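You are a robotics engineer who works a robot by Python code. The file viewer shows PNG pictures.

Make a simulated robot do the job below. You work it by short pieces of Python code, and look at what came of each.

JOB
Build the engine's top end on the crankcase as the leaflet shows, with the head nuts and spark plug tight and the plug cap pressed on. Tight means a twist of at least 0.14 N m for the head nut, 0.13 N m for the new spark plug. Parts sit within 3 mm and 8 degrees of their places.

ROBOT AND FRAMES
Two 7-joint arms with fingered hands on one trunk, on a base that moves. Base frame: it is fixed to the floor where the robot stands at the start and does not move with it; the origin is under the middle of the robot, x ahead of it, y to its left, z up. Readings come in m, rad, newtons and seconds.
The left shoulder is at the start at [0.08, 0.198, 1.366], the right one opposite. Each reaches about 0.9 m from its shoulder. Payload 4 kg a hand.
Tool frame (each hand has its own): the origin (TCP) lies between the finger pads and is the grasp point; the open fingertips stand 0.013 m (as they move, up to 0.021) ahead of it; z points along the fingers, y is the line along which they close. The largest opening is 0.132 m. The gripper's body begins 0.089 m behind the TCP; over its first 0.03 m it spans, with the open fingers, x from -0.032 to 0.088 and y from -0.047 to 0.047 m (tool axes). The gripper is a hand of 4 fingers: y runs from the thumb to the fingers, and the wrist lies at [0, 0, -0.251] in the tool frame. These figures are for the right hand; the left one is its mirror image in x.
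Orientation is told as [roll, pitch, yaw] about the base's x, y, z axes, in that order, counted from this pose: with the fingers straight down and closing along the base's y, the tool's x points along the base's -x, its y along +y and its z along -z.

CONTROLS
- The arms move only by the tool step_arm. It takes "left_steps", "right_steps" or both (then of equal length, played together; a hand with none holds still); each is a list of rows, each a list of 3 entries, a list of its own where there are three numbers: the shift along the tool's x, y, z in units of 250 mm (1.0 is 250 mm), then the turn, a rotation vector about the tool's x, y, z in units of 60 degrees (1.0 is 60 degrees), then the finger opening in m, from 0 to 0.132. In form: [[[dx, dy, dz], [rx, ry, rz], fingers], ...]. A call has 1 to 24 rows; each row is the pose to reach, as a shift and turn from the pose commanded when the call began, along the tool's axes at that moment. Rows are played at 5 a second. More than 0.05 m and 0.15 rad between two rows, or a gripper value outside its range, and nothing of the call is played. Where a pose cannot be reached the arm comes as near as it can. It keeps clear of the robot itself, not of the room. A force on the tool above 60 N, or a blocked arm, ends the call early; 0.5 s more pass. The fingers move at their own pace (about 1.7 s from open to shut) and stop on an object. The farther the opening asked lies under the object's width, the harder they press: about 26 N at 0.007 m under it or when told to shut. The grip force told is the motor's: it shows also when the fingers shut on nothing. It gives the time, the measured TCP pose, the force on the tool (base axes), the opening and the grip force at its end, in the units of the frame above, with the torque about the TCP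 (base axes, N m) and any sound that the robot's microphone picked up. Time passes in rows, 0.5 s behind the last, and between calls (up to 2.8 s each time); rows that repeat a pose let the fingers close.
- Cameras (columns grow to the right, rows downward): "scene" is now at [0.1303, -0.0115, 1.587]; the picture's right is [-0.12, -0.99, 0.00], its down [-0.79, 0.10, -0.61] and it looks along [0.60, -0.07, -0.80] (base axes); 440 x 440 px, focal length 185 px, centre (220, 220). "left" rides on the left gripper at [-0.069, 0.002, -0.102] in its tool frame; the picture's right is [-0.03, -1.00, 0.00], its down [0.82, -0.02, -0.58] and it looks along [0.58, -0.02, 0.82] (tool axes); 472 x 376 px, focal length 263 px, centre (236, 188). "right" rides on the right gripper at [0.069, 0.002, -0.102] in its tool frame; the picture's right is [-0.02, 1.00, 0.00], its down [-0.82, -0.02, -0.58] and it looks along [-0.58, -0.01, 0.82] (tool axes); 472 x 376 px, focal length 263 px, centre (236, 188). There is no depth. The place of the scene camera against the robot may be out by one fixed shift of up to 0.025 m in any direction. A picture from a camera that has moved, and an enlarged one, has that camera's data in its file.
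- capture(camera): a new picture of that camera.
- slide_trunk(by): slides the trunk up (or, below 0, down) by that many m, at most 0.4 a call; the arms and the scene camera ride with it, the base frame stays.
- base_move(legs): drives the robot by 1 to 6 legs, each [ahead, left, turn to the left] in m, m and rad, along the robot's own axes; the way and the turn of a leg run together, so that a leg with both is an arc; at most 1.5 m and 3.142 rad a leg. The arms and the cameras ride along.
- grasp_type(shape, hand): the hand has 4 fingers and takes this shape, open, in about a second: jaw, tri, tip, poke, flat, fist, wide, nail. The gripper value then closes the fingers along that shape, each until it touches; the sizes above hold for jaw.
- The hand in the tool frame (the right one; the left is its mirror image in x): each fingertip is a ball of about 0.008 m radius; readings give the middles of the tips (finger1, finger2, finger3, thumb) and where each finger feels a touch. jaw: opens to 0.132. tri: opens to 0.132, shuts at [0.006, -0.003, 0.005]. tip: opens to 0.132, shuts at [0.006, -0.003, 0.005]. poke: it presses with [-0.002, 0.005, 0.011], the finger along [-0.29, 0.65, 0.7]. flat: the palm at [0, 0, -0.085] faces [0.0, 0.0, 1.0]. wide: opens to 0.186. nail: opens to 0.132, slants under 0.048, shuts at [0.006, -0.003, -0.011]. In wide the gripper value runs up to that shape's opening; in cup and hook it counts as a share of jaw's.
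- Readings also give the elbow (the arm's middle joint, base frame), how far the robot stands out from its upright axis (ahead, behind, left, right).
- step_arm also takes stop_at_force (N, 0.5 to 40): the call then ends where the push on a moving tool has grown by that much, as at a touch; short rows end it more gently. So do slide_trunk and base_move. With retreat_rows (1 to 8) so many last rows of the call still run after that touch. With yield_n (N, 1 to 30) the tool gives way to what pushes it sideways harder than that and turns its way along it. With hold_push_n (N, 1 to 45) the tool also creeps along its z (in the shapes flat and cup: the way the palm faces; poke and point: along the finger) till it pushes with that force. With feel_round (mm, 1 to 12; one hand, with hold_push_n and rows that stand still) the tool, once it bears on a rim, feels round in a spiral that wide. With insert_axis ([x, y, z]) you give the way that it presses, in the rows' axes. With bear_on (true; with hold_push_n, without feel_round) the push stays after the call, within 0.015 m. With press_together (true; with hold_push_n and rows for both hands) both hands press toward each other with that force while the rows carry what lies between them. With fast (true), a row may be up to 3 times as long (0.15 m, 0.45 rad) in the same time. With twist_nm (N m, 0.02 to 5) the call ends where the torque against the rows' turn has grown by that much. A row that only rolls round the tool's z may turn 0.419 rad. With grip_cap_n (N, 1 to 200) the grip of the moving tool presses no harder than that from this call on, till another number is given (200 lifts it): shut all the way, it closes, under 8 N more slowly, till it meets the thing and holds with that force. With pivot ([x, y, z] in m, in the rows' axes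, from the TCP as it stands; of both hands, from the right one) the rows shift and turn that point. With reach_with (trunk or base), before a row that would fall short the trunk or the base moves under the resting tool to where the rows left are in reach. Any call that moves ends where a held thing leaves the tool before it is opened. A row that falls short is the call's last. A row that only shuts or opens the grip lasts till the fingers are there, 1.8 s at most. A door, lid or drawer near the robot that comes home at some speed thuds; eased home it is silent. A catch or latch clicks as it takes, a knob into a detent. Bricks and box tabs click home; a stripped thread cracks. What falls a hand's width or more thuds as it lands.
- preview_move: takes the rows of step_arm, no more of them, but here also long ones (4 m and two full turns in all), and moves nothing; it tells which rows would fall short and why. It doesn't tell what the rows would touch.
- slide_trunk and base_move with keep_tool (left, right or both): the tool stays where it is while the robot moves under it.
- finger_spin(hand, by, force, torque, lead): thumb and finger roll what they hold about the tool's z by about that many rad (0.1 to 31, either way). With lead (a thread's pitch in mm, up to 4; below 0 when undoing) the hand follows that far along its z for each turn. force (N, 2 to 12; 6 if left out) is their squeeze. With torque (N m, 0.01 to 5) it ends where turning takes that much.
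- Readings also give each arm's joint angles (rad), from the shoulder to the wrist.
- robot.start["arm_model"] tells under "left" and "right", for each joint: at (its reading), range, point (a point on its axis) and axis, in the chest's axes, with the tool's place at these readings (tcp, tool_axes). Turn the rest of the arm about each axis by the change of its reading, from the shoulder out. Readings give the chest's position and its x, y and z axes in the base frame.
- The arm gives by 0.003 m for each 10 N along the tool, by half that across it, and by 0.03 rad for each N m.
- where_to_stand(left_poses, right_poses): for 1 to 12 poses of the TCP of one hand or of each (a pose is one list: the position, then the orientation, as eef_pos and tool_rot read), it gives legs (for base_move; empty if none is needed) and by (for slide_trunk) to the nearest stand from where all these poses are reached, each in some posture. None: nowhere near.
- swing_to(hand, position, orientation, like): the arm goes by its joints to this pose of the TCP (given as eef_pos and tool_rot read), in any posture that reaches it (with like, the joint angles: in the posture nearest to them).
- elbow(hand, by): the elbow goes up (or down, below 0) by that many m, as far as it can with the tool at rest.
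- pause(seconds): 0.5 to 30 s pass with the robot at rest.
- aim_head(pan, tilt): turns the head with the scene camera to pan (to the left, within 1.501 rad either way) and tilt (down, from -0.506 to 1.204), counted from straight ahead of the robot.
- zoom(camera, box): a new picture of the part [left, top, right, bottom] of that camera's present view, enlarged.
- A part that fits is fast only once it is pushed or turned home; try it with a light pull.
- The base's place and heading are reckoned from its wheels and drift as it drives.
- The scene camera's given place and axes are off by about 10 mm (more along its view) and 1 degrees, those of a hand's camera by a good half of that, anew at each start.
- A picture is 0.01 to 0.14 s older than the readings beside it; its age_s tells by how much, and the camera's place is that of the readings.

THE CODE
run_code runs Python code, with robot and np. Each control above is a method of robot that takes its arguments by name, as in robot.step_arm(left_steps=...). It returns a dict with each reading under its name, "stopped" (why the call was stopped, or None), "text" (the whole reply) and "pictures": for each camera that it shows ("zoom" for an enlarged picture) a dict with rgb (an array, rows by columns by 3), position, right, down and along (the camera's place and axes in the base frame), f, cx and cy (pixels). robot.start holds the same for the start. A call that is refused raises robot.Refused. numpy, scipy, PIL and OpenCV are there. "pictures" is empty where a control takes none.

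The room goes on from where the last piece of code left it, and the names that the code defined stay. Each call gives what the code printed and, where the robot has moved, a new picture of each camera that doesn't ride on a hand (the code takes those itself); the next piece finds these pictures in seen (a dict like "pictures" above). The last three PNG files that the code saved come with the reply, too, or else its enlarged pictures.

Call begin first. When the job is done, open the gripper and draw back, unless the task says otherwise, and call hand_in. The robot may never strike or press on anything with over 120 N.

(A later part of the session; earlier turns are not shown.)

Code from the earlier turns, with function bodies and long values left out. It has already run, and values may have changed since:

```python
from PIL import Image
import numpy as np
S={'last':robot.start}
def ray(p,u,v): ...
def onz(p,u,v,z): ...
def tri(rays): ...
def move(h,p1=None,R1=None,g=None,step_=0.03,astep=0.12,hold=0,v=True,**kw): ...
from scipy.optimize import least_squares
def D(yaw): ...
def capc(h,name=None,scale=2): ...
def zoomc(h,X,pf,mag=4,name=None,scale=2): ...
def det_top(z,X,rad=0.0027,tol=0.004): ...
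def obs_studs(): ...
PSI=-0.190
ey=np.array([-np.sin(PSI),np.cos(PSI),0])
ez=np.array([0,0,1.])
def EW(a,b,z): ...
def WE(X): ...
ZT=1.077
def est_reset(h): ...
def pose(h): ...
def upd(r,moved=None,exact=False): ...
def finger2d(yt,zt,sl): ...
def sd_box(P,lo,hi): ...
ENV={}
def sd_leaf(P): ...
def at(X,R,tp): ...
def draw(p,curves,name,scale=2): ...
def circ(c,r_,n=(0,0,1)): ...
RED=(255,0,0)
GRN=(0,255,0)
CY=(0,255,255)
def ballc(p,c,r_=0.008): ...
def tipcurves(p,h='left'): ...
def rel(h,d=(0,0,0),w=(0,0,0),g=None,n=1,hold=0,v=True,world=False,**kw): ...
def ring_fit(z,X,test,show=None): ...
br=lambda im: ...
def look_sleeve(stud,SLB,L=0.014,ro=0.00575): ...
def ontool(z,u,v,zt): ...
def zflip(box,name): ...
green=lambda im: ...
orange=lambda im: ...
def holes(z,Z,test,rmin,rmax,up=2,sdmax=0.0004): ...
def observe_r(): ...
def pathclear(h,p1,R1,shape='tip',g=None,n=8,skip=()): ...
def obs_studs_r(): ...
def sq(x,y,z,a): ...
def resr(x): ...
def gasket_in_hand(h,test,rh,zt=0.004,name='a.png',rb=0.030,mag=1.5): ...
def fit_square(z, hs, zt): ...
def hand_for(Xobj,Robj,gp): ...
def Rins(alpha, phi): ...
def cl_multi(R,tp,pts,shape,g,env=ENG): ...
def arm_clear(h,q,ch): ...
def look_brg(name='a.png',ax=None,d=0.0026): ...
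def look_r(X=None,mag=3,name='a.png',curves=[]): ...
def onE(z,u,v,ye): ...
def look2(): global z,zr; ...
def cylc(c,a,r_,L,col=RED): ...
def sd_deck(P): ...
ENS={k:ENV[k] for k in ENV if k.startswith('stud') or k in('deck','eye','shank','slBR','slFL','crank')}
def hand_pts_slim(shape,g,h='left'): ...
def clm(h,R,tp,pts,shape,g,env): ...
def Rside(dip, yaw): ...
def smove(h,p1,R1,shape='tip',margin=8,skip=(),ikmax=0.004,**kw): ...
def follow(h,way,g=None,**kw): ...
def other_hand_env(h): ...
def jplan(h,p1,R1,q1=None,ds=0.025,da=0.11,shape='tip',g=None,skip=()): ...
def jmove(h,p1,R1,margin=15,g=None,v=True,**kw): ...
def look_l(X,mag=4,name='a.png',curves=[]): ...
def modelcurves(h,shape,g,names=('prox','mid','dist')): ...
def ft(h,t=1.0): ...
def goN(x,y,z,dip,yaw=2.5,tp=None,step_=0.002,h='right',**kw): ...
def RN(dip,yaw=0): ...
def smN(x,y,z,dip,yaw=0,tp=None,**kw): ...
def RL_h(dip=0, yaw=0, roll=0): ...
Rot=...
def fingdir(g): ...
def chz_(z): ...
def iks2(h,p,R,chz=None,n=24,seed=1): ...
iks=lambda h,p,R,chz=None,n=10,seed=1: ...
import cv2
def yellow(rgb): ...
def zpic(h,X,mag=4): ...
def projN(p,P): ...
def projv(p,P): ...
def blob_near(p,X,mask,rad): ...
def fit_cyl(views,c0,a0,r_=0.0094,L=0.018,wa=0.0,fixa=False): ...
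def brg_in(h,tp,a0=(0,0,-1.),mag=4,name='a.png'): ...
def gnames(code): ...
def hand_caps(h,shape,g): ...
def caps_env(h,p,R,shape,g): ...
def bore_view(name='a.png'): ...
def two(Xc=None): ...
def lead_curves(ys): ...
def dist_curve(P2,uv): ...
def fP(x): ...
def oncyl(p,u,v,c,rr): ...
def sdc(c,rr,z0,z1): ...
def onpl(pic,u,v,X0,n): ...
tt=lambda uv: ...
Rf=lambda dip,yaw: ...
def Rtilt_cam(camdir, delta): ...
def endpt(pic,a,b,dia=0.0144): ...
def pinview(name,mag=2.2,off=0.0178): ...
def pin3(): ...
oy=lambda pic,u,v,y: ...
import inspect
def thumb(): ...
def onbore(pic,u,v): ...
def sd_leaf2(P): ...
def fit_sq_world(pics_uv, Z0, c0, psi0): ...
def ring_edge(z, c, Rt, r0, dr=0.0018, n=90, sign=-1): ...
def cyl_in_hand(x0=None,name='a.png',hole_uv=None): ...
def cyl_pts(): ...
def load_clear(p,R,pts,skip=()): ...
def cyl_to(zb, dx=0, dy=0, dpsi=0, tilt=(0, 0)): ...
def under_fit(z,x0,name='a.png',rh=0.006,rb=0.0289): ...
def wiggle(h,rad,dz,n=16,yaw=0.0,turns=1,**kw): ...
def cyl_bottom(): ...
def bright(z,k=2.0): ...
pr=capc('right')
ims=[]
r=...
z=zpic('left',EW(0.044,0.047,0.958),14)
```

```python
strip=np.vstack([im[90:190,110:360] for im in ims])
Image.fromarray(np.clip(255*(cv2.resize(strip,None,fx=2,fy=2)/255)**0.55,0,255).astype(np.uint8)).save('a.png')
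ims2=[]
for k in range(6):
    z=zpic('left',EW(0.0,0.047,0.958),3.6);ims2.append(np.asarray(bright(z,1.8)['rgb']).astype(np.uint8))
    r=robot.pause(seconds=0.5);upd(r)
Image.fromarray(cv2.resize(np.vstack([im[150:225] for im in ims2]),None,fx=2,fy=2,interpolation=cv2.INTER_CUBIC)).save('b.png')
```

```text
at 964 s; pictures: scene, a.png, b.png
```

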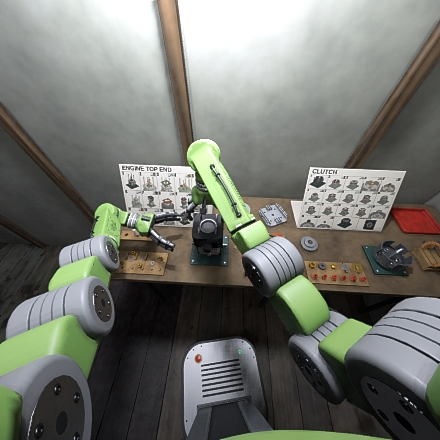

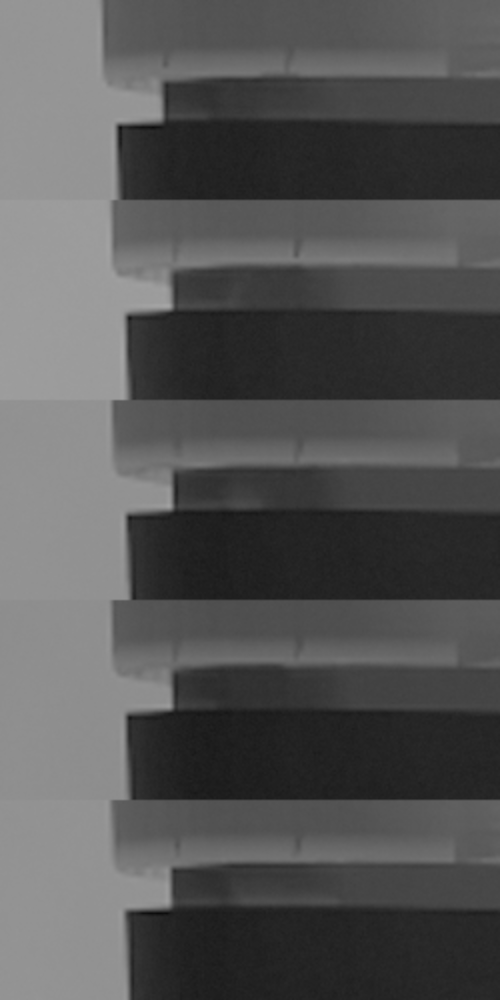

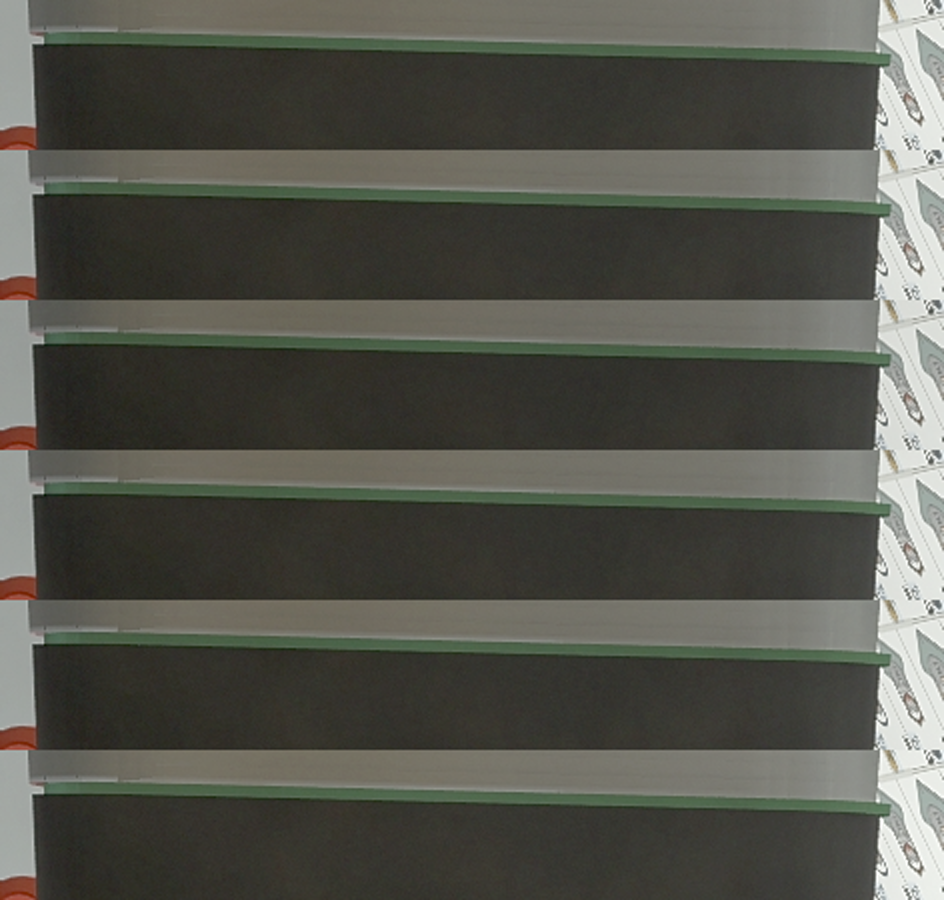

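```python
for k in ('pist','eye','shank','slBR','slFL'):
    ENV.pop(k,None);ENS.pop(k,None)
ZC=1.0462
ENV['cylE']=lambda P: sd_box(WE(P),[-0.06,-0.06,0.955],[0.06,0.06,ZC])
ENV['stub']=lambda P: sd_box(WE(P),[-0.09,-0.018,0.97],[-0.05,0.018,1.01])
est_reset('right');est_reset('left')
r=smove('right',EW(0.02,0,1.125),D(PSI),'tip',margin=10,g=0.10,hold=1)
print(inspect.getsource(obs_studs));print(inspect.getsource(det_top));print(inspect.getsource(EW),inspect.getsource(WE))
z=zpic('right',EW(0,0,1.06),2.0)
draw(bright(z,1.3),[(circ(EW(0,0,ZC),0.033),RED)]+[(circ(EW(a,b,ZT),0.003),GRN) for a in (-.031,.031) for b in (-.031,.031)],'a.png')
```

```text
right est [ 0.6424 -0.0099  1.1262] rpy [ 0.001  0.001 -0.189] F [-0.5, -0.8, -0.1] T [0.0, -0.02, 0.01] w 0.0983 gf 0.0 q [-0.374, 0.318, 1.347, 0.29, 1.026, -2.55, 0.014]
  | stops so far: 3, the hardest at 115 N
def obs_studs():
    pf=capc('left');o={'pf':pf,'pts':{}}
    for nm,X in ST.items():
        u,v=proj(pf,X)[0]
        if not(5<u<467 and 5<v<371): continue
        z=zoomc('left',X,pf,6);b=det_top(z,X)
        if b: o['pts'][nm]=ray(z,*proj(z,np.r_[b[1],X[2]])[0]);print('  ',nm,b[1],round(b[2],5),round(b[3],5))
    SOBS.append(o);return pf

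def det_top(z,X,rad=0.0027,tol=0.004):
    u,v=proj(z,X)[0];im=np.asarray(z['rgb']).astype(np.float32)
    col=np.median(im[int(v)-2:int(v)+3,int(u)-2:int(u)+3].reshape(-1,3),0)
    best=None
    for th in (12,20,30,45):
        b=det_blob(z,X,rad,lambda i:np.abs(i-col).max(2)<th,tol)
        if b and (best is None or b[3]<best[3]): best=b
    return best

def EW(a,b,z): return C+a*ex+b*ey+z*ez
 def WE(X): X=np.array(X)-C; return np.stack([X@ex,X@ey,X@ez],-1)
at 965 s; pictures: scene, a.png
```

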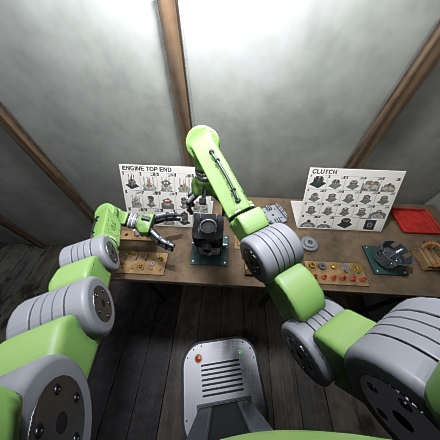

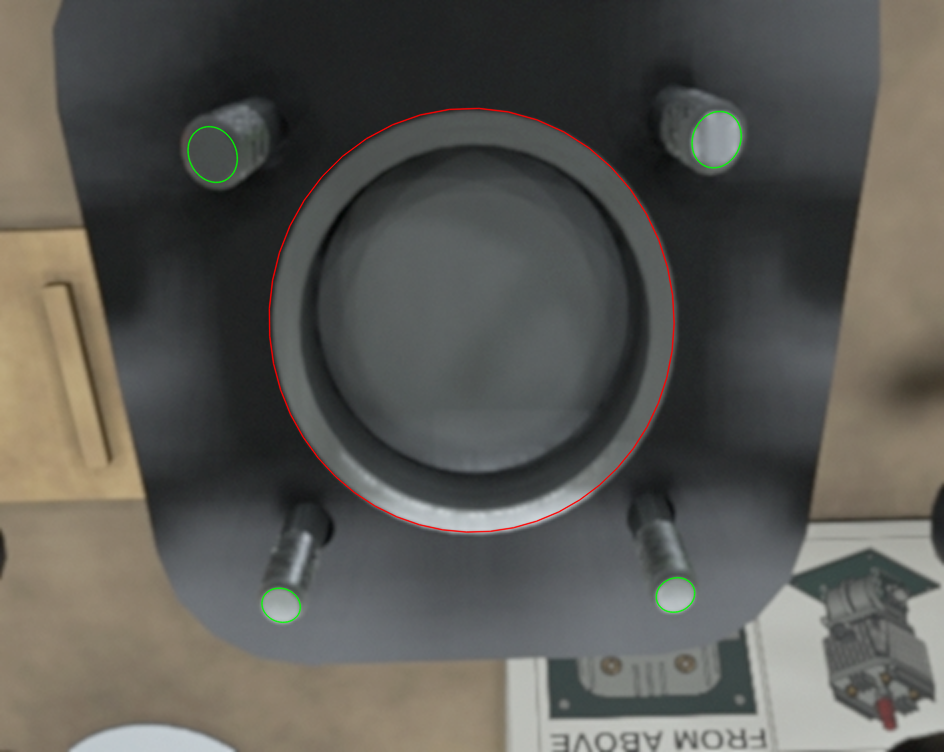

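```python
r=smove('right',np.array([0.68,-0.16,1.125]),D(PSI),'tip',margin=15,g=0.11,v=False)
r=smove('right',np.array([0.665,-0.30,1.02]),D(PSI),'tip',margin=15,g=0.11,v=False)
r=smove('right',np.array([0.625,-0.315,0.94]),D(PSI),'tip',margin=15,g=0.11,hold=1)
pf=capc('right','b.png')
z=zoomc('right',np.array([0.62,-0.315,0.866]),pf,1.8)
hs=holes(z,0.866,orange,0.003,0.04,sdmax=0.0008)
for o in hs: print(np.round(o[0],4),np.round(o[1:],5))
draw(z,[(circ(o[0],o[1]),RED) for o in hs],'a.png')
zg=z
```

```text
right est [ 0.6251 -0.3145  0.9403] rpy [-0.001 -0.002 -0.189] F [0.1, 0.9, 0.4] T [-0.01, 0.02, 0.0] w 0.1074 gf 0.1 q [0.244, 0.063, 0.906, 0.785, 0.761, -2.175, -0.867]
  | stops so far: 3, the hardest at 115 N
[ 0.6435 -0.3517  0.866 ] [0.0039 0.0002]
[ 0.6551 -0.2915  0.866 ] [0.0039 0.0003]
[ 0.5835 -0.3401  0.866 ] [0.0045 0.0001]
at 970 s; pictures: scene, b.png, a.png
```

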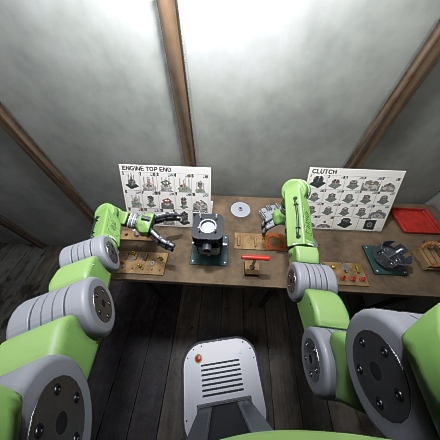

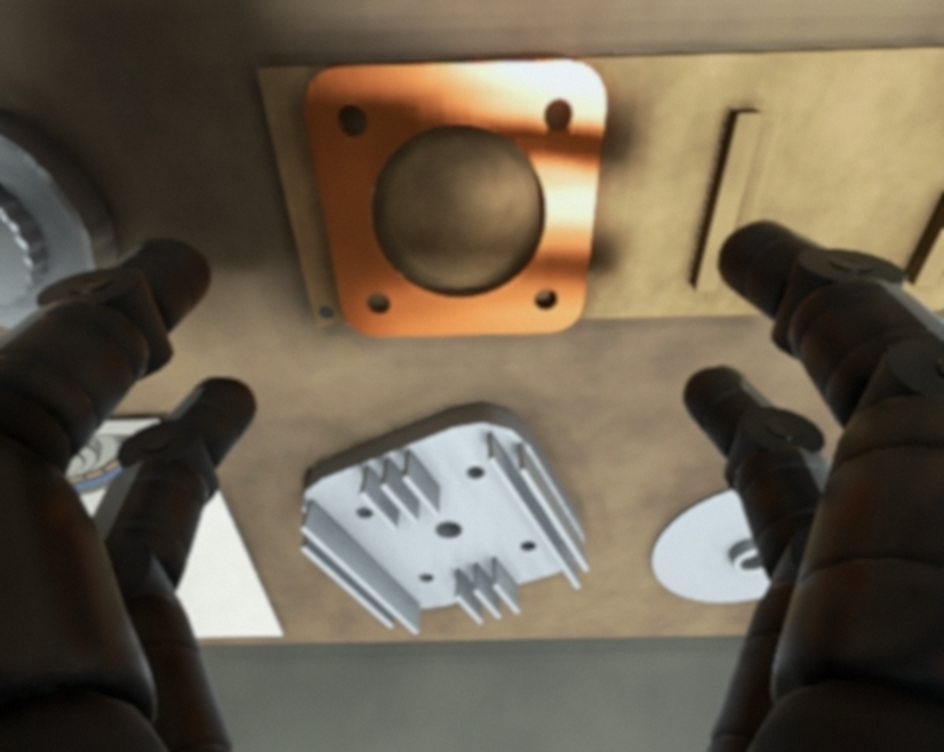

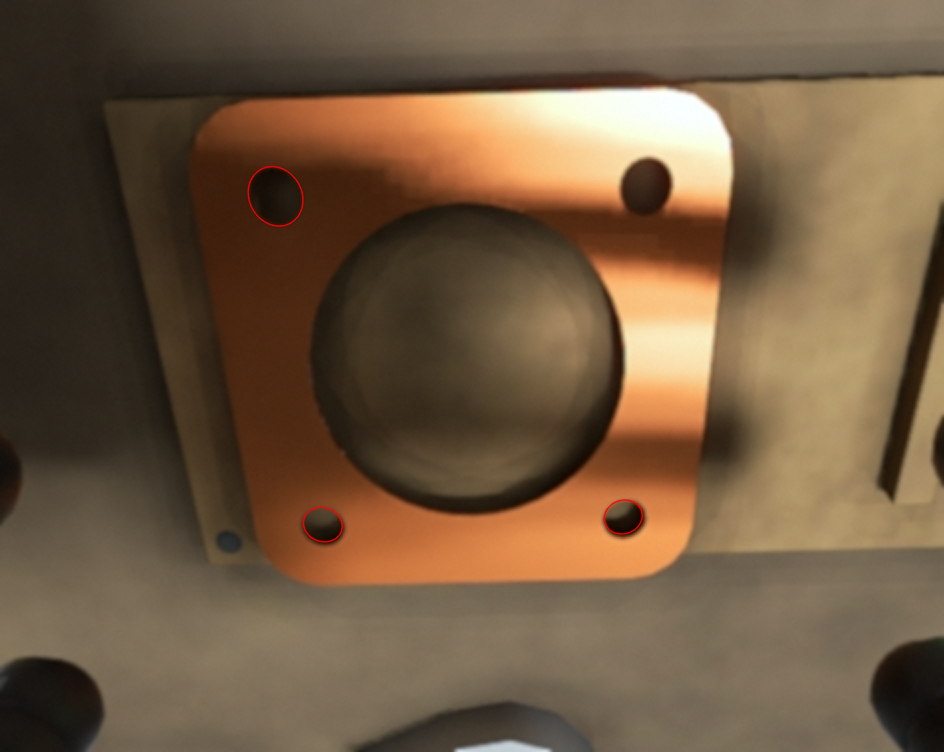

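```python
xg=fit_sq_world([(zg,[(276/2,196/2),(646/2,186/2),(623/2,517/2),(323/2,525/2)])],0.866,(0.62,-0.315),PSI)
Rg_=D(xg[3])
for nm,(u,v) in [('L',(221,360)),('R',(715,340)),('F',(460,92)),('B',(470,581)),('bore l',(311,358)),('bore r',(625,358)),('hole l',(620,186)),('hole r',(672,186))]:
    print(nm,np.round(Rg_.T@(onz(zg,u/2,v/2,xg[2])-xg[:3]),4))
for Z in (0.854,0.857):
  for nm,(u,v) in [('stand F',(150,98)),('stand B',(800,550)),('stand R',(160,330))]:
    print(Z,nm,np.round(Rg_.T@(onz(zg,u/2,v/2,Z)-xg[:3]),4))
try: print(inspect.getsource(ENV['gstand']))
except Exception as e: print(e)
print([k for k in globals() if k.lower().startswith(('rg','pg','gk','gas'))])
import linecache
codes=sorted([k for k in linecache.cache if k.startswith('code')],key=lambda s:int(s[4:]))
print(len(codes))
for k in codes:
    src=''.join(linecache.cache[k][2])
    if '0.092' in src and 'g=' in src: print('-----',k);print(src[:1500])
```

```text
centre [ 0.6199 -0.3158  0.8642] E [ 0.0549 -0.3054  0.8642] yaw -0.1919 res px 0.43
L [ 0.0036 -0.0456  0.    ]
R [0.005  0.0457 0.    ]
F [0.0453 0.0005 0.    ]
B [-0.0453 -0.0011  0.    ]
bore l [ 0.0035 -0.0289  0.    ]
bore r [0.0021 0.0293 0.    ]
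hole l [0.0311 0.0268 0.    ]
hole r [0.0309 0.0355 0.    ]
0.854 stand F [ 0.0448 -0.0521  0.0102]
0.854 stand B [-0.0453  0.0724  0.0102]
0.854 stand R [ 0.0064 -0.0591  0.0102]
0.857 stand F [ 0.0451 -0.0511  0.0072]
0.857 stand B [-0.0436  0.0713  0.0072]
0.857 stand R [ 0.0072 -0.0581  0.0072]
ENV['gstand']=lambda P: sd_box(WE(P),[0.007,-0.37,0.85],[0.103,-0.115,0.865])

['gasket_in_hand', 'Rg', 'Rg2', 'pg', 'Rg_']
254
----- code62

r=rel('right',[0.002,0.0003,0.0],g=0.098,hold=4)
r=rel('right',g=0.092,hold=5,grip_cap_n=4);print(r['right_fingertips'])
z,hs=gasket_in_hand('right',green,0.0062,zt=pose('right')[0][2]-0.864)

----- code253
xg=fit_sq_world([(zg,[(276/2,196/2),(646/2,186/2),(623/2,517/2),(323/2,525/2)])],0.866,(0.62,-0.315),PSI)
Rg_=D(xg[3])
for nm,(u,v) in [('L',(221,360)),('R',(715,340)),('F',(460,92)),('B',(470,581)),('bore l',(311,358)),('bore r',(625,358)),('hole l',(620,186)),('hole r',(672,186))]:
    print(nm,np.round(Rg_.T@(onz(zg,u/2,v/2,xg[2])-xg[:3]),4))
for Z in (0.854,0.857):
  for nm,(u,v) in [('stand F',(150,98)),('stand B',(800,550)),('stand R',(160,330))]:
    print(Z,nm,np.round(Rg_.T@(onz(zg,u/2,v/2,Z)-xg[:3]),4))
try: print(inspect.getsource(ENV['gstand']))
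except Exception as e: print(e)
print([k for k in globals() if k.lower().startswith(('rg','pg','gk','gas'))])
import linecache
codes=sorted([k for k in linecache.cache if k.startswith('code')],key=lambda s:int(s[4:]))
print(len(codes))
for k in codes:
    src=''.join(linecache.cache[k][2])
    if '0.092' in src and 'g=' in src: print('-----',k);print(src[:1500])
at 970 s; pictures: none, as the robot has not moved
```

```python
RG=D(xg[3]+np.pi/2)
r=smove('right',np.array([xg[0],xg[1],0.92]),RG,'tip',margin=10,g=0.108,v=False)
r=smove('right',np.array([xg[0],xg[1],0.885]),RG,'tip',margin=3,g=0.108,step_=0.012,hold=1)
def sq_in_hand(x0,rh=0.0044,rb=0.029,sign=+1,name='a.png',mag=1.5,h='right',extra=[]):
    pf=capc(h);x=np.array(x0,float)
    z=zoomc(h,pf['tcp']+pf['Rt']@x[:3],pf,mag)
    M=np.array([[-1,-1,0],[-1,1,0],[1,1,0],[1,-1,0]])*0.031
    zz=dict(z);im=np.asarray(z['rgb']).astype(np.float32);zz['rgb']=np.repeat((np.clip(im[...,0]*1.0+0.7*(im[...,0]-im[...,1]),0,400))[...,None],3,2)
    for it in range(3):
        Rg=z['Rt']@Rot.from_rotvec(x[3:]).as_matrix();c=z['tcp']+z['Rt']@x[:3];dr=0.003 if it==0 else 0.0015
        E=[(np.zeros(3),rb,ring_edge(zz,c,Rg,rb,dr,90,sign))]+[(m,rh,ring_edge(zz,c+Rg@m,Rg,rh,dr,30,sign)) for m in M]
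        def res(x):
            Rg=z['Rt']@Rot.from_rotvec(x[3:]).as_matrix();c=z['tcp']+z['Rt']@x[:3];o=[]
            for m,r_,uv in E:
                if len(uv)==0: continue
                P=np.array([onpl(z,u,v,c,Rg[:,2]) for u,v in uv]);o.append((np.linalg.norm(P-c-Rg@m,axis=1)-r_)*1000)
            return np.concatenate(o)
        s=least_squares(res,x,x_scale=1e-3,loss='cauchy',f_scale=0.2);x=s.x
    print('in hand',np.round(x,4),'n',[len(e[2]) for e in E],'med',np.round(np.median(np.abs(s.fun)),3))
    Rg=z['Rt']@Rot.from_rotvec(x[3:]).as_matrix();c=z['tcp']+z['Rt']@x[:3]
    if name: draw(z,[(circ(c+Rg@m,r_,Rg[:,2]),CY) for m,r_,_ in E]+extra,name)
    return x
gg=sq_in_hand([0,0,pose('right')[0][2]-xg[2],0,0,0])
print(S['last']['right_fingertips'])
```

```text
right est [ 0.6206 -0.3167  0.885 ] rpy [ 0.001 -0.001  1.377] F [-0.7, -0.1, 0.5] T [-0.03, 0.01, -0.02] w 0.1087 gf 0.0 q [0.255, 0.152, 0.592, 0.934, 0.698, -2.065, -2.505]
  | stops so far: 3, the hardest at 115 N
in hand [-0.0016  0.0004  0.0196  0.004  -0.0074 -0.0084] n [88, 30, 30, 30, 30] med 0.162
[[0.0179, 0.0626, 0.0062], [-0.018, 0.0615, 0.0048], [-0.0175, -0.0616, 0.0061], [0.018, -0.0623, 0.0048]]
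at 974 s; pictures: scene, a.png
```

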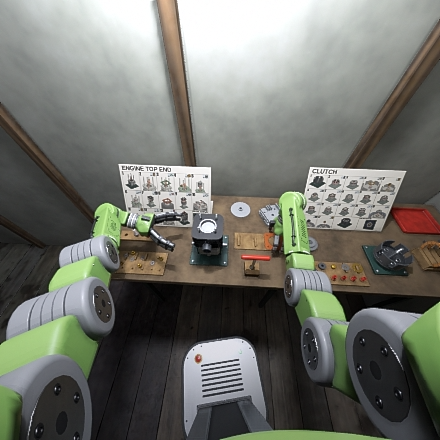

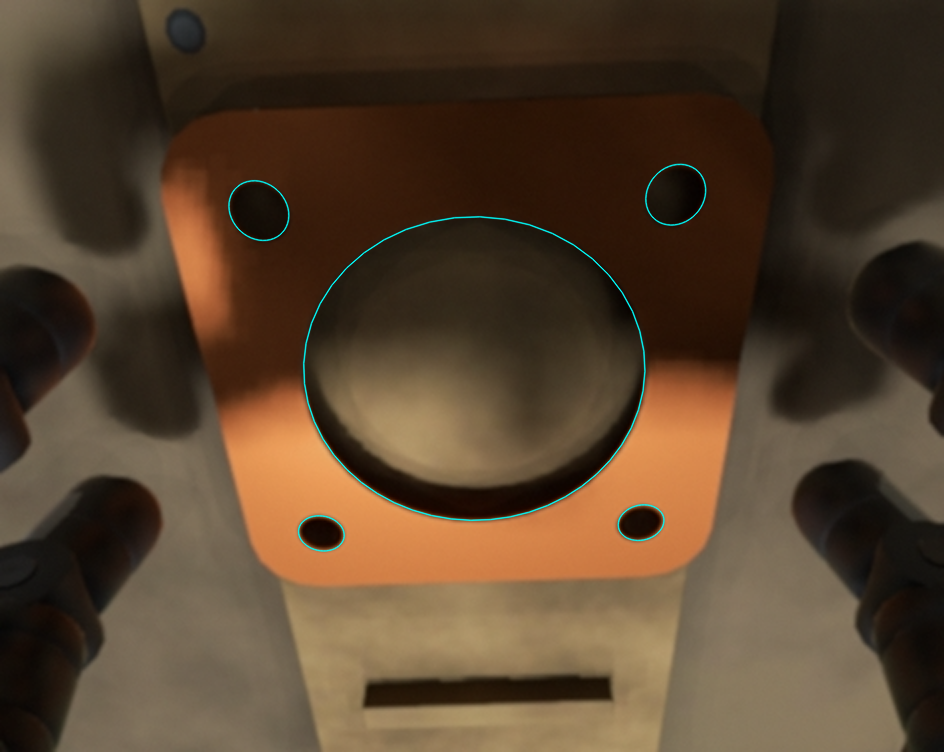

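```python
r=rel('right',[gg[0],gg[1],0.010],w=(0,0,gg[5]),n=3,g=0.102,hold=1,v=False)
r=rel('right',[0,0,0.0078],n=6,hold=2,stop_at_force=2.5)
gg=sq_in_hand([0,0,0.002,0,0,0],name=None)
r=rel('right',[gg[0],gg[1],0],g=0.095,hold=3,v=False,grip_cap_n=4)
r=rel('right',g=0.0875,hold=5,grip_cap_n=4);print(r['right_fingertips'])
gg=sq_in_hand(gg,name='b.png')
r=rel('right',[0,0,0.014],n=7,world=True,hold=2);print(r['right_fingertips'])
gg=sq_in_hand(gg)
```

```text
right est [ 0.6206 -0.3154  0.8672] rpy [0.002 0.001 1.384] F [0.6, 0.2, -0.3] T [-0.01, -0.01, -0.03] w 0.1019 gf 0.0 q [0.25, 0.166, 0.55, 0.92, 0.663, -2.002, -2.543]
  | left_mean force: [0.27, 0.23, -0.33]
  | right_mean force: [0.25, -0.1, -0.35]
  | stops so far: 3, the hardest at 115 N
in hand [ 0.0006 -0.0011  0.003  -0.0031 -0.0119 -0.0016] n [90, 30, 30, 30, 30] med 0.155
right est [ 0.6211 -0.3156  0.8672] rpy [0.002 0.001 1.384] F [0.6, 1.0, -0.1] T [0.0, -0.02, 0.02] w 0.0873 gf 2.7 q [0.251, 0.171, 0.545, 0.915, 0.66, -1.997, -2.546]
  | left_mean force: [0.07, -0.14, -0.13]
  | right_mean force: [0.27, -0.12, 0.12]
  | right_touch: [[0.0179, 0.0461, 0.0011], [-0.018, 0.0459, 0.0018], [-0.0177, -0.0443, 0.0053], [0.0184, -0.0445, 0.0029]]
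  | stops so far: 3, the hardest at 115 N
[[0.0191, 0.0518, 0.0067], [-0.0176, 0.0507, 0.0058], [-0.0174, -0.0499, 0.0057], [0.0179, -0.0502, 0.0057]]
in hand [-0.0004  0.0011  0.0007 -0.031  -0.0197  0.0064] n [89, 30, 30, 30, 30] med 0.146
right est [ 0.6206 -0.3155  0.8812] rpy [0.002 0.002 1.384] F [0.6, 0.2, 1.0] T [0.0, -0.02, 0.02] w 0.0888 gf 0.1 q [0.251, 0.155, 0.583, 0.929, 0.689, -2.051, -2.519]
STOPPED: stopped in row 8 (right hand): the held thing left the tool; the commanded pose is now the measured one
  | stops so far: 3, the hardest at 115 N
  | stopped in row 8 (right hand): the held thing left the tool; the commanded pose is now the measured one
[[0.0171, 0.0523, 0.0049], [-0.0183, 0.0518, 0.0062], [-0.0177, -0.0507, 0.0048], [0.018, -0.0518, 0.0063]]
in hand [-0.0003  0.0003  0.001   0.0081 -0.1392  0.0121] n [11, 0, 6, 3, 12] med 0.476
at 982 s; pictures: scene, b.png, a.png
```

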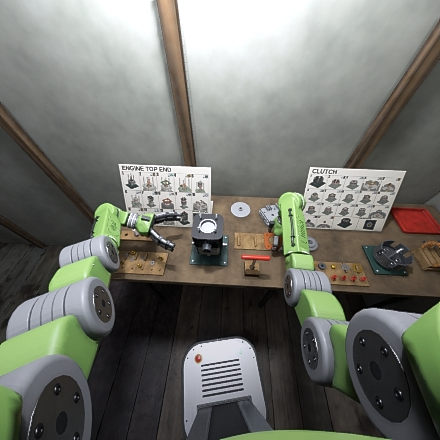

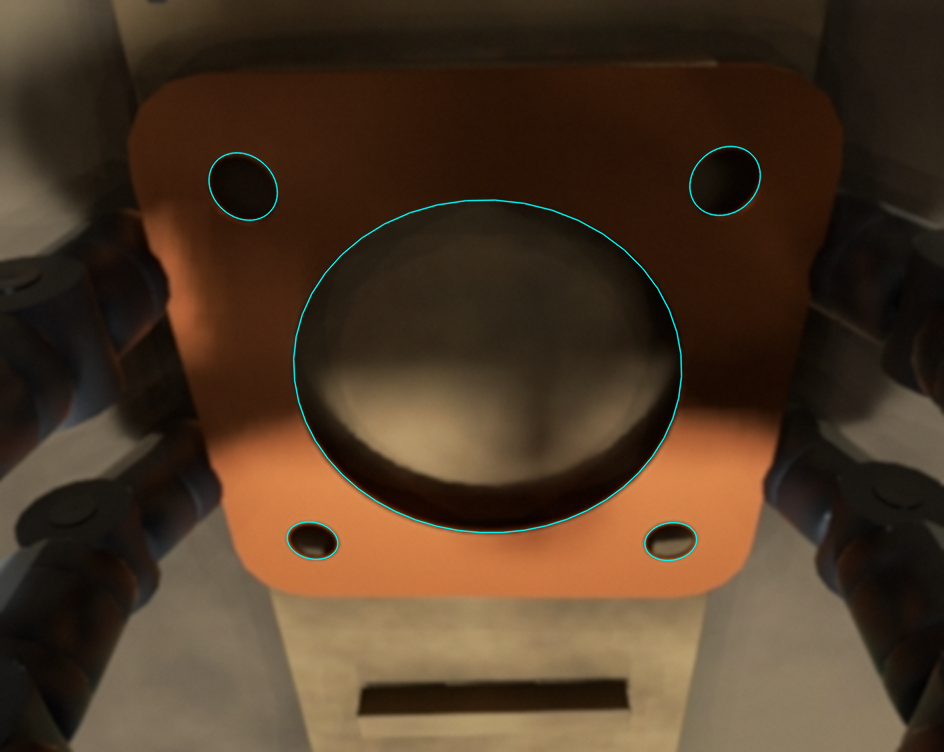

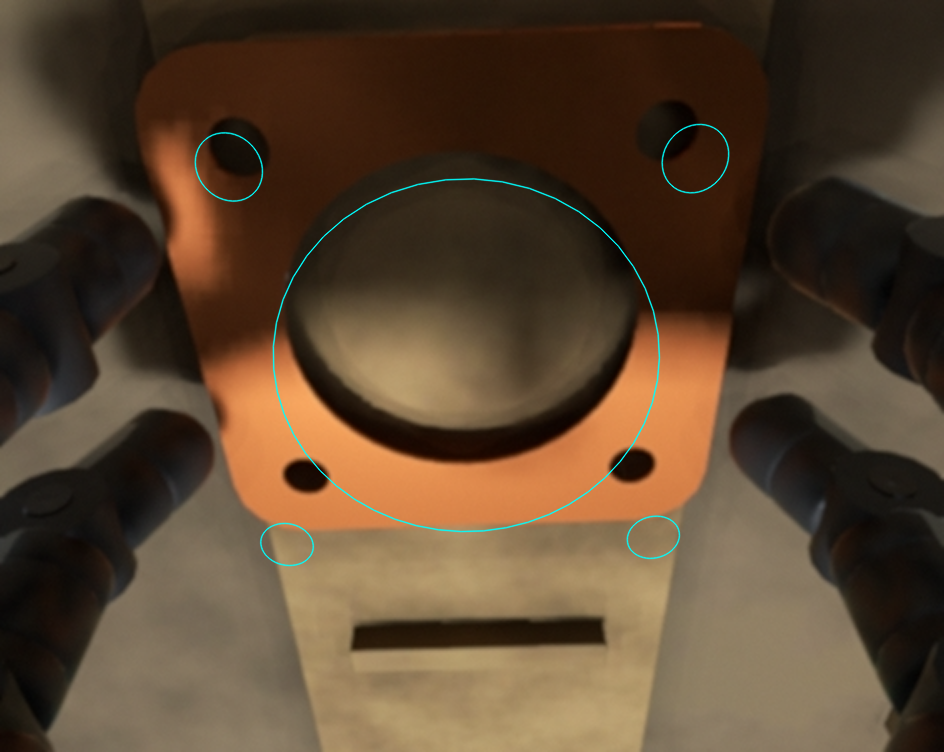

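```python
r=rel('right',g=0.102,hold=2,v=False)
gg=sq_in_hand([0.0,-0.001,0.017,0,0,0],name='b.png')
r=rel('right',[gg[0],gg[1],0.006],w=(0,0,gg[5]),n=3,hold=1,v=False)
p,R=pose('right')
r=move('right',np.array([p[0],p[1],0.8665]),R,step_=0.0015,hold=2,stop_at_force=2.5)
gg=sq_in_hand([0,0,0.002,0,0,0],name=None)
r=rel('right',g=0.094,hold=3,v=False,grip_cap_n=6)
r=rel('right',g=0.083,hold=6,grip_cap_n=6);print(r['right_fingertips'])
gg=sq_in_hand([gg[0],gg[1],-0.0005,0,0,0],name=None)
r=rel('right',[0,0,0.012],n=8,world=True,hold=2);print(r['right_fingertips'])
gg=sq_in_hand(gg)
```

```text
in hand [-0.0005 -0.0007  0.0159  0.0079 -0.0085 -0.0112] n [90, 30, 30, 30, 30] med 0.139
right est [ 0.622  -0.3156  0.8665] rpy [0.003 0.001 1.394] F [-1.1, 0.4, -1.0] T [-0.02, 0.01, 0.02] w 0.1018 gf 0.0 q [0.25, 0.178, 0.541, 0.908, 0.658, -1.993, -2.557]
  | left_mean force: [0.28, 0.07, 0.28]
  | right_mean force: [-0.11, -0.43, 0.17]
  | stops so far: 3, the hardest at 115 N
in hand [-0.0002  0.0001  0.0016 -0.0035 -0.0139 -0.0008] n [90, 30, 30, 30, 30] med 0.137
right est [ 0.6222 -0.3157  0.8671] rpy [0.003 0.001 1.394] F [1.2, -1.4, 3.5] T [0.05, 0.15, 0.01] w 0.0779 gf 0.5 q [0.25, 0.185, 0.543, 0.902, 0.663, -2.0, -2.553]
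  | left_mean force: [-0.04, -0.11, -0.06]
  | right_mean force: [-0.54, 0.05, 2.54]
  | right_touch: [[0.0186, 0.0466, 0.0072], [-0.0186, 0.0458, 0.0108], [-0.018, -0.0415, 0.0017], -]
  | stops so far: 3, the hardest at 115 N
[[0.0178, 0.0468, 0.0047], [-0.0186, 0.0468, 0.0049], [-0.0179, -0.0473, 0.0044], [0.0176, -0.0481, 0.0047]]
in hand [-0.      0.0036 -0.0062 -0.1705 -0.0485 -0.0005] n [84, 30, 30, 30, 30] med 0.121
right est [ 0.6224 -0.3157  0.8771] rpy [ 0.003 -0.001  1.391] F [-0.2, 0.2, 0.5] T [0.0, -0.01, -0.03] w 0.0819 gf 0.0 q [0.25, 0.166, 0.571, 0.918, 0.679, -2.032, -2.536]
STOPPED: stopped in row 9 (right hand): the held thing left the tool; the commanded pose is now the measured one
  | stops so far: 3, the hardest at 115 N
  | stopped in row 9 (right hand): the held thing left the tool; the commanded pose is now the measured one
[[0.0185, 0.0492, 0.0055], [-0.0176, 0.0492, 0.0053], [-0.0181, -0.0492, 0.0049], [0.0183, -0.049, 0.0052]]
in hand [ 0.0004  0.0028 -0.0062 -0.1339 -0.0436 -0.024 ] n [12, 1, 3, 6, 8] med 0.367
at 992 s; pictures: scene, b.png, a.png
```

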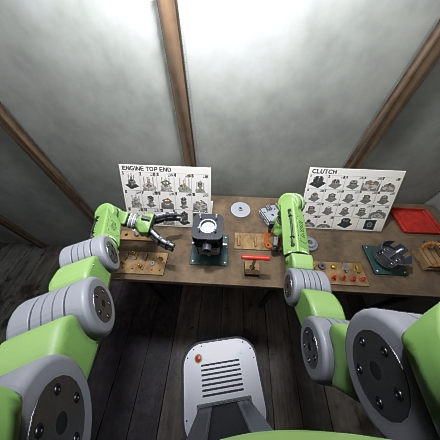

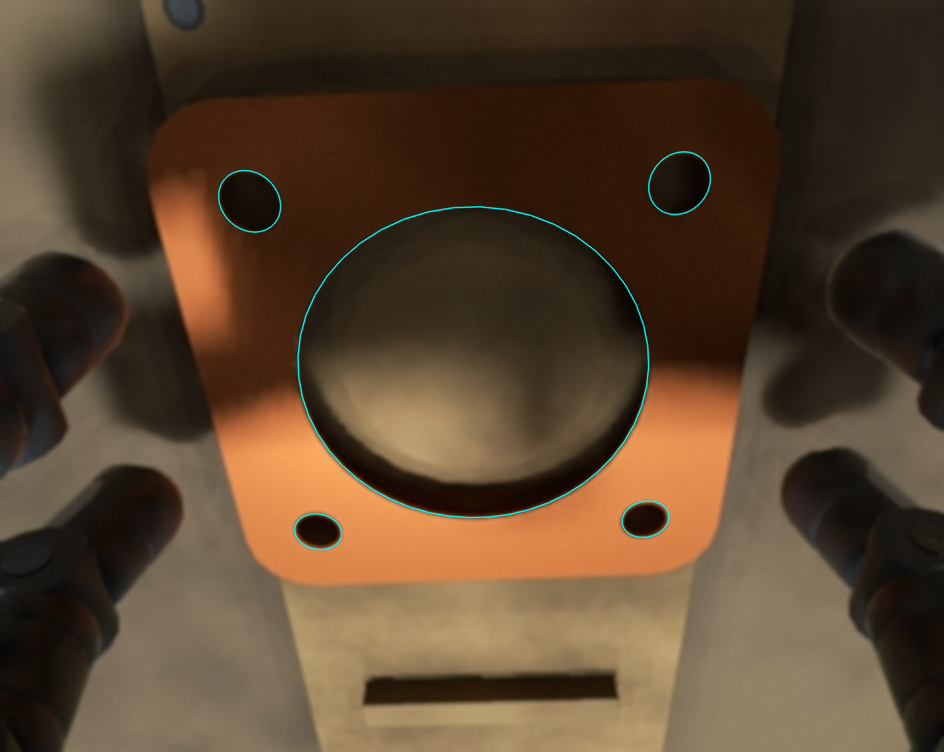

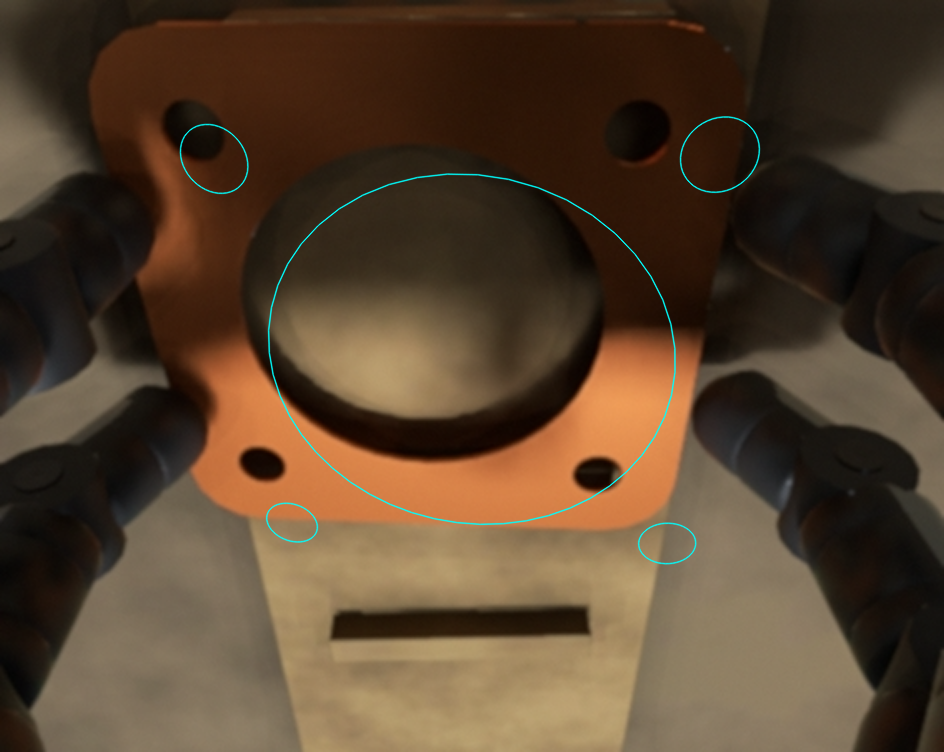

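```python
r=rel('right',[0,0,0.02],n=4,world=True,g=0.104,hold=1,v=False)
p,R=pose('right')
r=smove('right',p-ey*0.035+ez*0.005,R,'tip',margin=5,g=0.104,hold=1)
pS=capc('right');zS=zoomc('right',EW(0.055,-0.33,0.86),pS,1.6);draw(bright(zS,1.4),[],'a.png')
for g_ in (0.09,0.085,0.08,0.07):
    print(g_,np.round(finger2d(g_/2+0.008,0.005,0.72 if g_<0.07 else 0.72-(g_-0.07)*8),4).tolist())
```

```text
right est [ 0.6156 -0.3502  0.9019] rpy [0.003 0.    1.392] F [-0.8, 0.0, 0.0] T [0.01, -0.02, -0.03] w 0.1011 gf 0.1 q [0.325, 0.159, 0.63, 0.929, 0.733, -2.126, -2.559]
  | stops so far: 3, the hardest at 115 N
0.09 [[0.032, -0.097], [0.0624, -0.0524], [0.0652, -0.0145], [0.053, 0.005]]
0.085 [[0.032, -0.097], [0.0618, -0.0519], [0.0635, -0.014], [0.0505, 0.005]]
0.08 [[0.032, -0.097], [0.061, -0.0514], [0.0617, -0.0134], [0.048, 0.005]]
0.07 [[0.032, -0.097], [0.0591, -0.0503], [0.0582, -0.0123], [0.043, 0.005]]
at 994 s; pictures: scene, a.png
```

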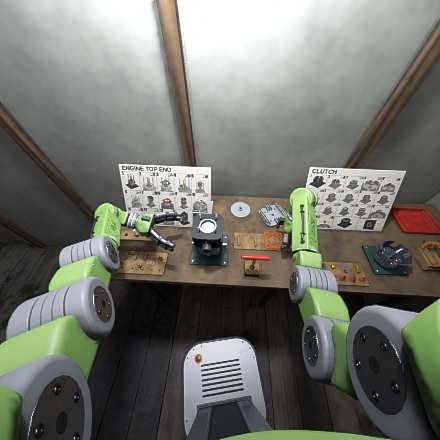

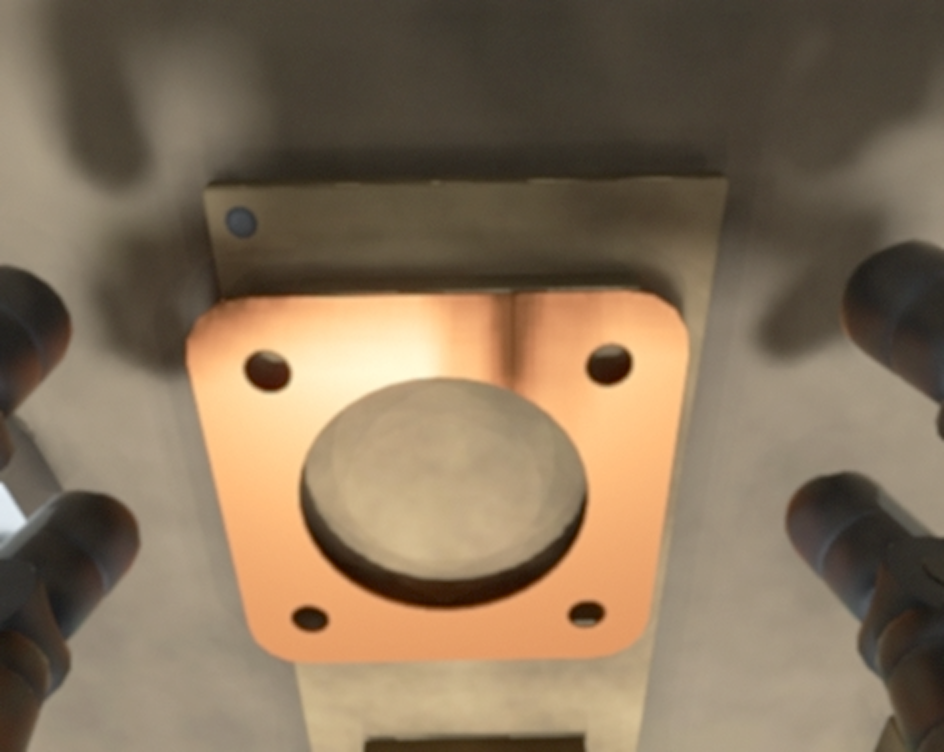

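```python
for nm,a,b in [('FR',(105,102),(727,177)),('BR',(210,563),(205,186)),('screw',(229,542),(241,222))]:
    X=tri([ray(zg,a[0]/2,a[1]/2),ray(zS,b[0]/2,b[1]/2)]);print(nm,np.round(WE(X[0]),4),np.round(X[1],4))
xg=fit_sq_world([(zS,[(268/2,371/2),(609/2,364/2),(587/2,614/2),(310/2,618/2)])],0.865,(0.622,-0.315),PSI)
for Z in (0.855,0.857):
    print(Z,[np.round(WE(onz(zS,u/2,v/2,Z)),4).tolist() for u,v in [(205,186),(727,177),(298,680),(647,680),(308,745),(637,745)]])
```

```text
FR [ 0.0108 -0.3645  0.8548] [0.0006 0.0006]
BR [ 0.0994 -0.3645  0.8554] [0.0002 0.0002]
screw [ 0.0938 -0.3588  0.8567] [0.0004 0.0004]
centre [ 0.6263 -0.3146  0.8641] E [ 0.0611 -0.303   0.8641] yaw -0.1885 res px 0.34
0.855 [[0.0998, -0.3643, 0.855], [0.0114, -0.3642, 0.855], [0.1001, -0.2417, 0.855], [0.0113, -0.2395, 0.855], [0.1008, -0.2159, 0.855], [0.0111, -0.2134, 0.855]]
0.857 [[0.0992, -0.3648, 0.857], [0.012, -0.3648, 0.857], [0.0995, -0.244, 0.857], [0.0119, -0.2417, 0.857], [0.1002, -0.2185, 0.857], [0.0117, -0.216, 0.857]]
at 994 s; pictures: none, as the robot has not moved
```

```python
RG=D(PSI+np.pi/2)
yG=-0.303
r=move('right',EW(0.060,yG,0.885),RG,g=0.106,step_=0.015,hold=1,v=False)
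r=move('right',EW(0.060,yG,0.869),RG,g=0.106,step_=0.004,hold=1,v=False)
r=move('right',EW(0.060,yG,0.860),RG,step_=0.0007,stop_at_force=2.0);ft('right',0.6)
zt_=pose('right')[0][2];print('touch z',zt_)
```

```text
right est [ 0.6257 -0.3152  0.8634] rpy [-0.002  0.001  1.383] F [1.6, 0.2, 0.8] T [-0.04, 0.0, -0.01] w 0.105 gf 0.1 q [0.246, 0.188, 0.538, 0.89, 0.644, -1.967, -2.559]
STOPPED: stopped in row 10 (right hand): the force on the tool changed by as much as was asked; the commanded pose now lies on the row's line, as far along as the tool got
  | stops so far: 3, the hardest at 115 N
  | stopped in row 10 (right hand): the force on the tool changed by as much as was asked; the commanded pose now lies on the row's line, as far along as the tool got
F [-0.23  0.16 -0.12] tau [0.02, -0.02, -0.02] pos [ 0.0597 -0.3026  0.8645] rot [-0.002, 0.001, 1.383] w 0.105 gf 0.1
  tips [[0.018, 0.0611, 0.0046], [-0.0179, 0.0616, 0.0055], [-0.018, -0.06, 0.0054], [0.0182, -0.0613, 0.0045]] []
touch z 0.8639623448924649
at 999 s; pictures: scene
```

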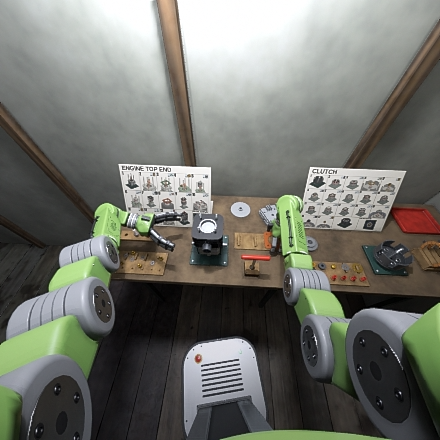

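```python
r=rel('right',[0,0,0.0004],world=True,hold=1,v=False)
gg=sq_in_hand([0,-0.001,0.0,0,0,0],name=None)
p,R=pose('right');print('gasket E',WE(p+R@gg[:3]))
r=move('right',EW(0.0556+0.0456-0.0525-0.0012,yG,p[2]),RG,step_=0.001,hold=2)
r=move('right',EW(0.0556,yG,p[2]),RG,step_=0.003,hold=2,v=False)
gg=sq_in_hand([0,0,0.0,0,0,0])
p,R=pose('right');print('gasket E',WE(p+R@gg[:3]),WE(p))
```

```text
in hand [ 0.0009 -0.0013 -0.0005 -0.0081 -0.0122  0.001 ] n [90, 30, 30, 30, 30] med 0.158
gasket E [ 0.0613 -0.3036  0.8651]
right est [ 0.613  -0.3122  0.8644] rpy [-0.     0.     1.379] F [1.0, 0.5, -0.3] T [0.01, -0.02, -0.01] w 0.105 gf 0.1 q [0.248, 0.122, 0.574, 0.937, 0.658, -1.995, -2.536]
  | left_mean force: [-0.01, -0.06, -0.18]
  | right_mean force: [0.23, -0.43, -0.11]
  | stops so far: 3, the hardest at 115 N
in hand [ 0.0005 -0.0002  0.0003 -0.0068 -0.0139  0.0037] n [90, 30, 30, 30, 30] med 0.145
gasket E [ 0.0555 -0.3036  0.8643] [ 0.0553 -0.3031  0.8646]
at 1004 s; pictures: scene, a.png
```

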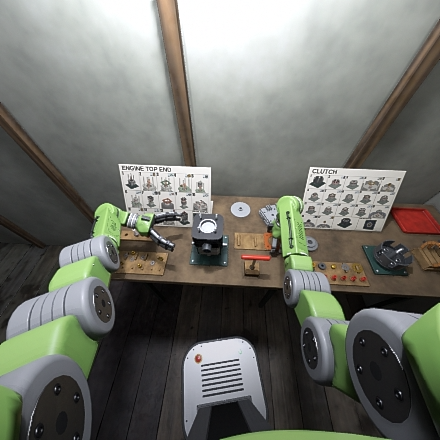

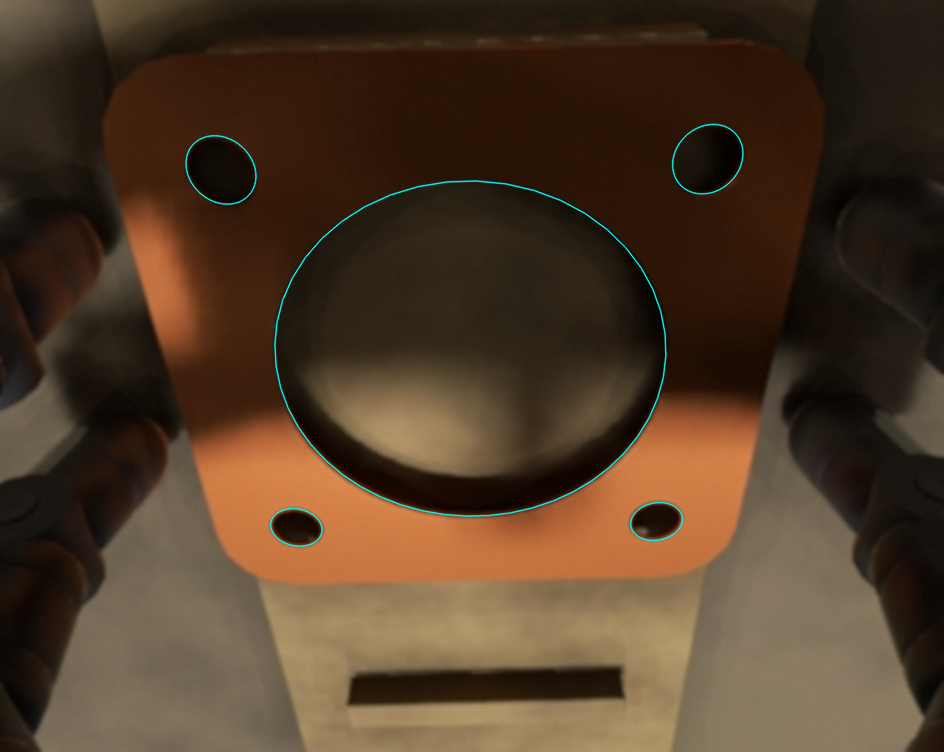

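```python
r=rel('right',g=0.097,hold=2,v=False,grip_cap_n=3)
r=rel('right',g=0.091,hold=3,v=False,grip_cap_n=3)
r=rel('right',g=0.086,hold=5,grip_cap_n=3);print(r['right_fingertips'])
gg=sq_in_hand([0,0,-0.001,0,0,0],name='b.png')
if abs(gg[3])<0.05:
    r=rel('right',[0,0,0.008],n=8,world=True,hold=2);print(r['right_fingertips'])
    gg=sq_in_hand(gg)
```

```text
right est [ 0.6201 -0.3137  0.8646] rpy [-0.001  0.001  1.377] F [0.5, -0.9, -0.6] T [0.0, 0.0, -0.01] w 0.0866 gf 2.9 q [0.246, 0.161, 0.557, 0.909, 0.651, -1.981, -2.543]
  | left_mean force: [0.06, 0.08, -0.07]
  | right_mean force: [0.49, -0.08, 0.13]
  | right_touch: [[0.0185, 0.0448, 0.0053], [-0.0188, 0.0458, 0.0057], [-0.0183, -0.0446, 0.0074], [0.0182, -0.0456, 0.0058]]
  | stops so far: 3, the hardest at 115 N
[[0.0186, 0.0513, 0.0063], [-0.0178, 0.0511, 0.0047], [-0.0182, -0.0506, 0.0053], [0.0181, -0.0511, 0.0052]]
in hand [ 0.0004  0.0003  0.0001 -0.0086 -0.0168  0.0071] n [90, 30, 30, 30, 30] med 0.149
right est [ 0.6201 -0.3137  0.8722] rpy [-0.002  0.001  1.377] F [0.6, 0.7, 0.0] T [0.02, -0.01, 0.0] w 0.0866 gf 2.1 q [0.246, 0.152, 0.576, 0.916, 0.665, -2.007, -2.529]
  | left_mean force: [-0.02, 0.01, 0.15]
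  | right_mean force: [0.08, 0.05, -0.23]
  | right_touch: [[0.0178, 0.0454, -0.001], [-0.0179, 0.0465, 0.0007], -, [0.0182, -0.0448, 0.0002]]
  | stops so far: 3, the hardest at 115 N
[[0.0186, 0.0513, 0.0063], [-0.0182, 0.0509, 0.0062], [-0.0186, -0.0511, 0.0061], [0.0181, -0.0511, 0.0052]]
in hand [ 0.0002  0.0007 -0.     -0.0129 -0.0002  0.0116] n [90, 30, 30, 30, 30] med 0.089
at 1011 s; pictures: scene, b.png, a.png
```

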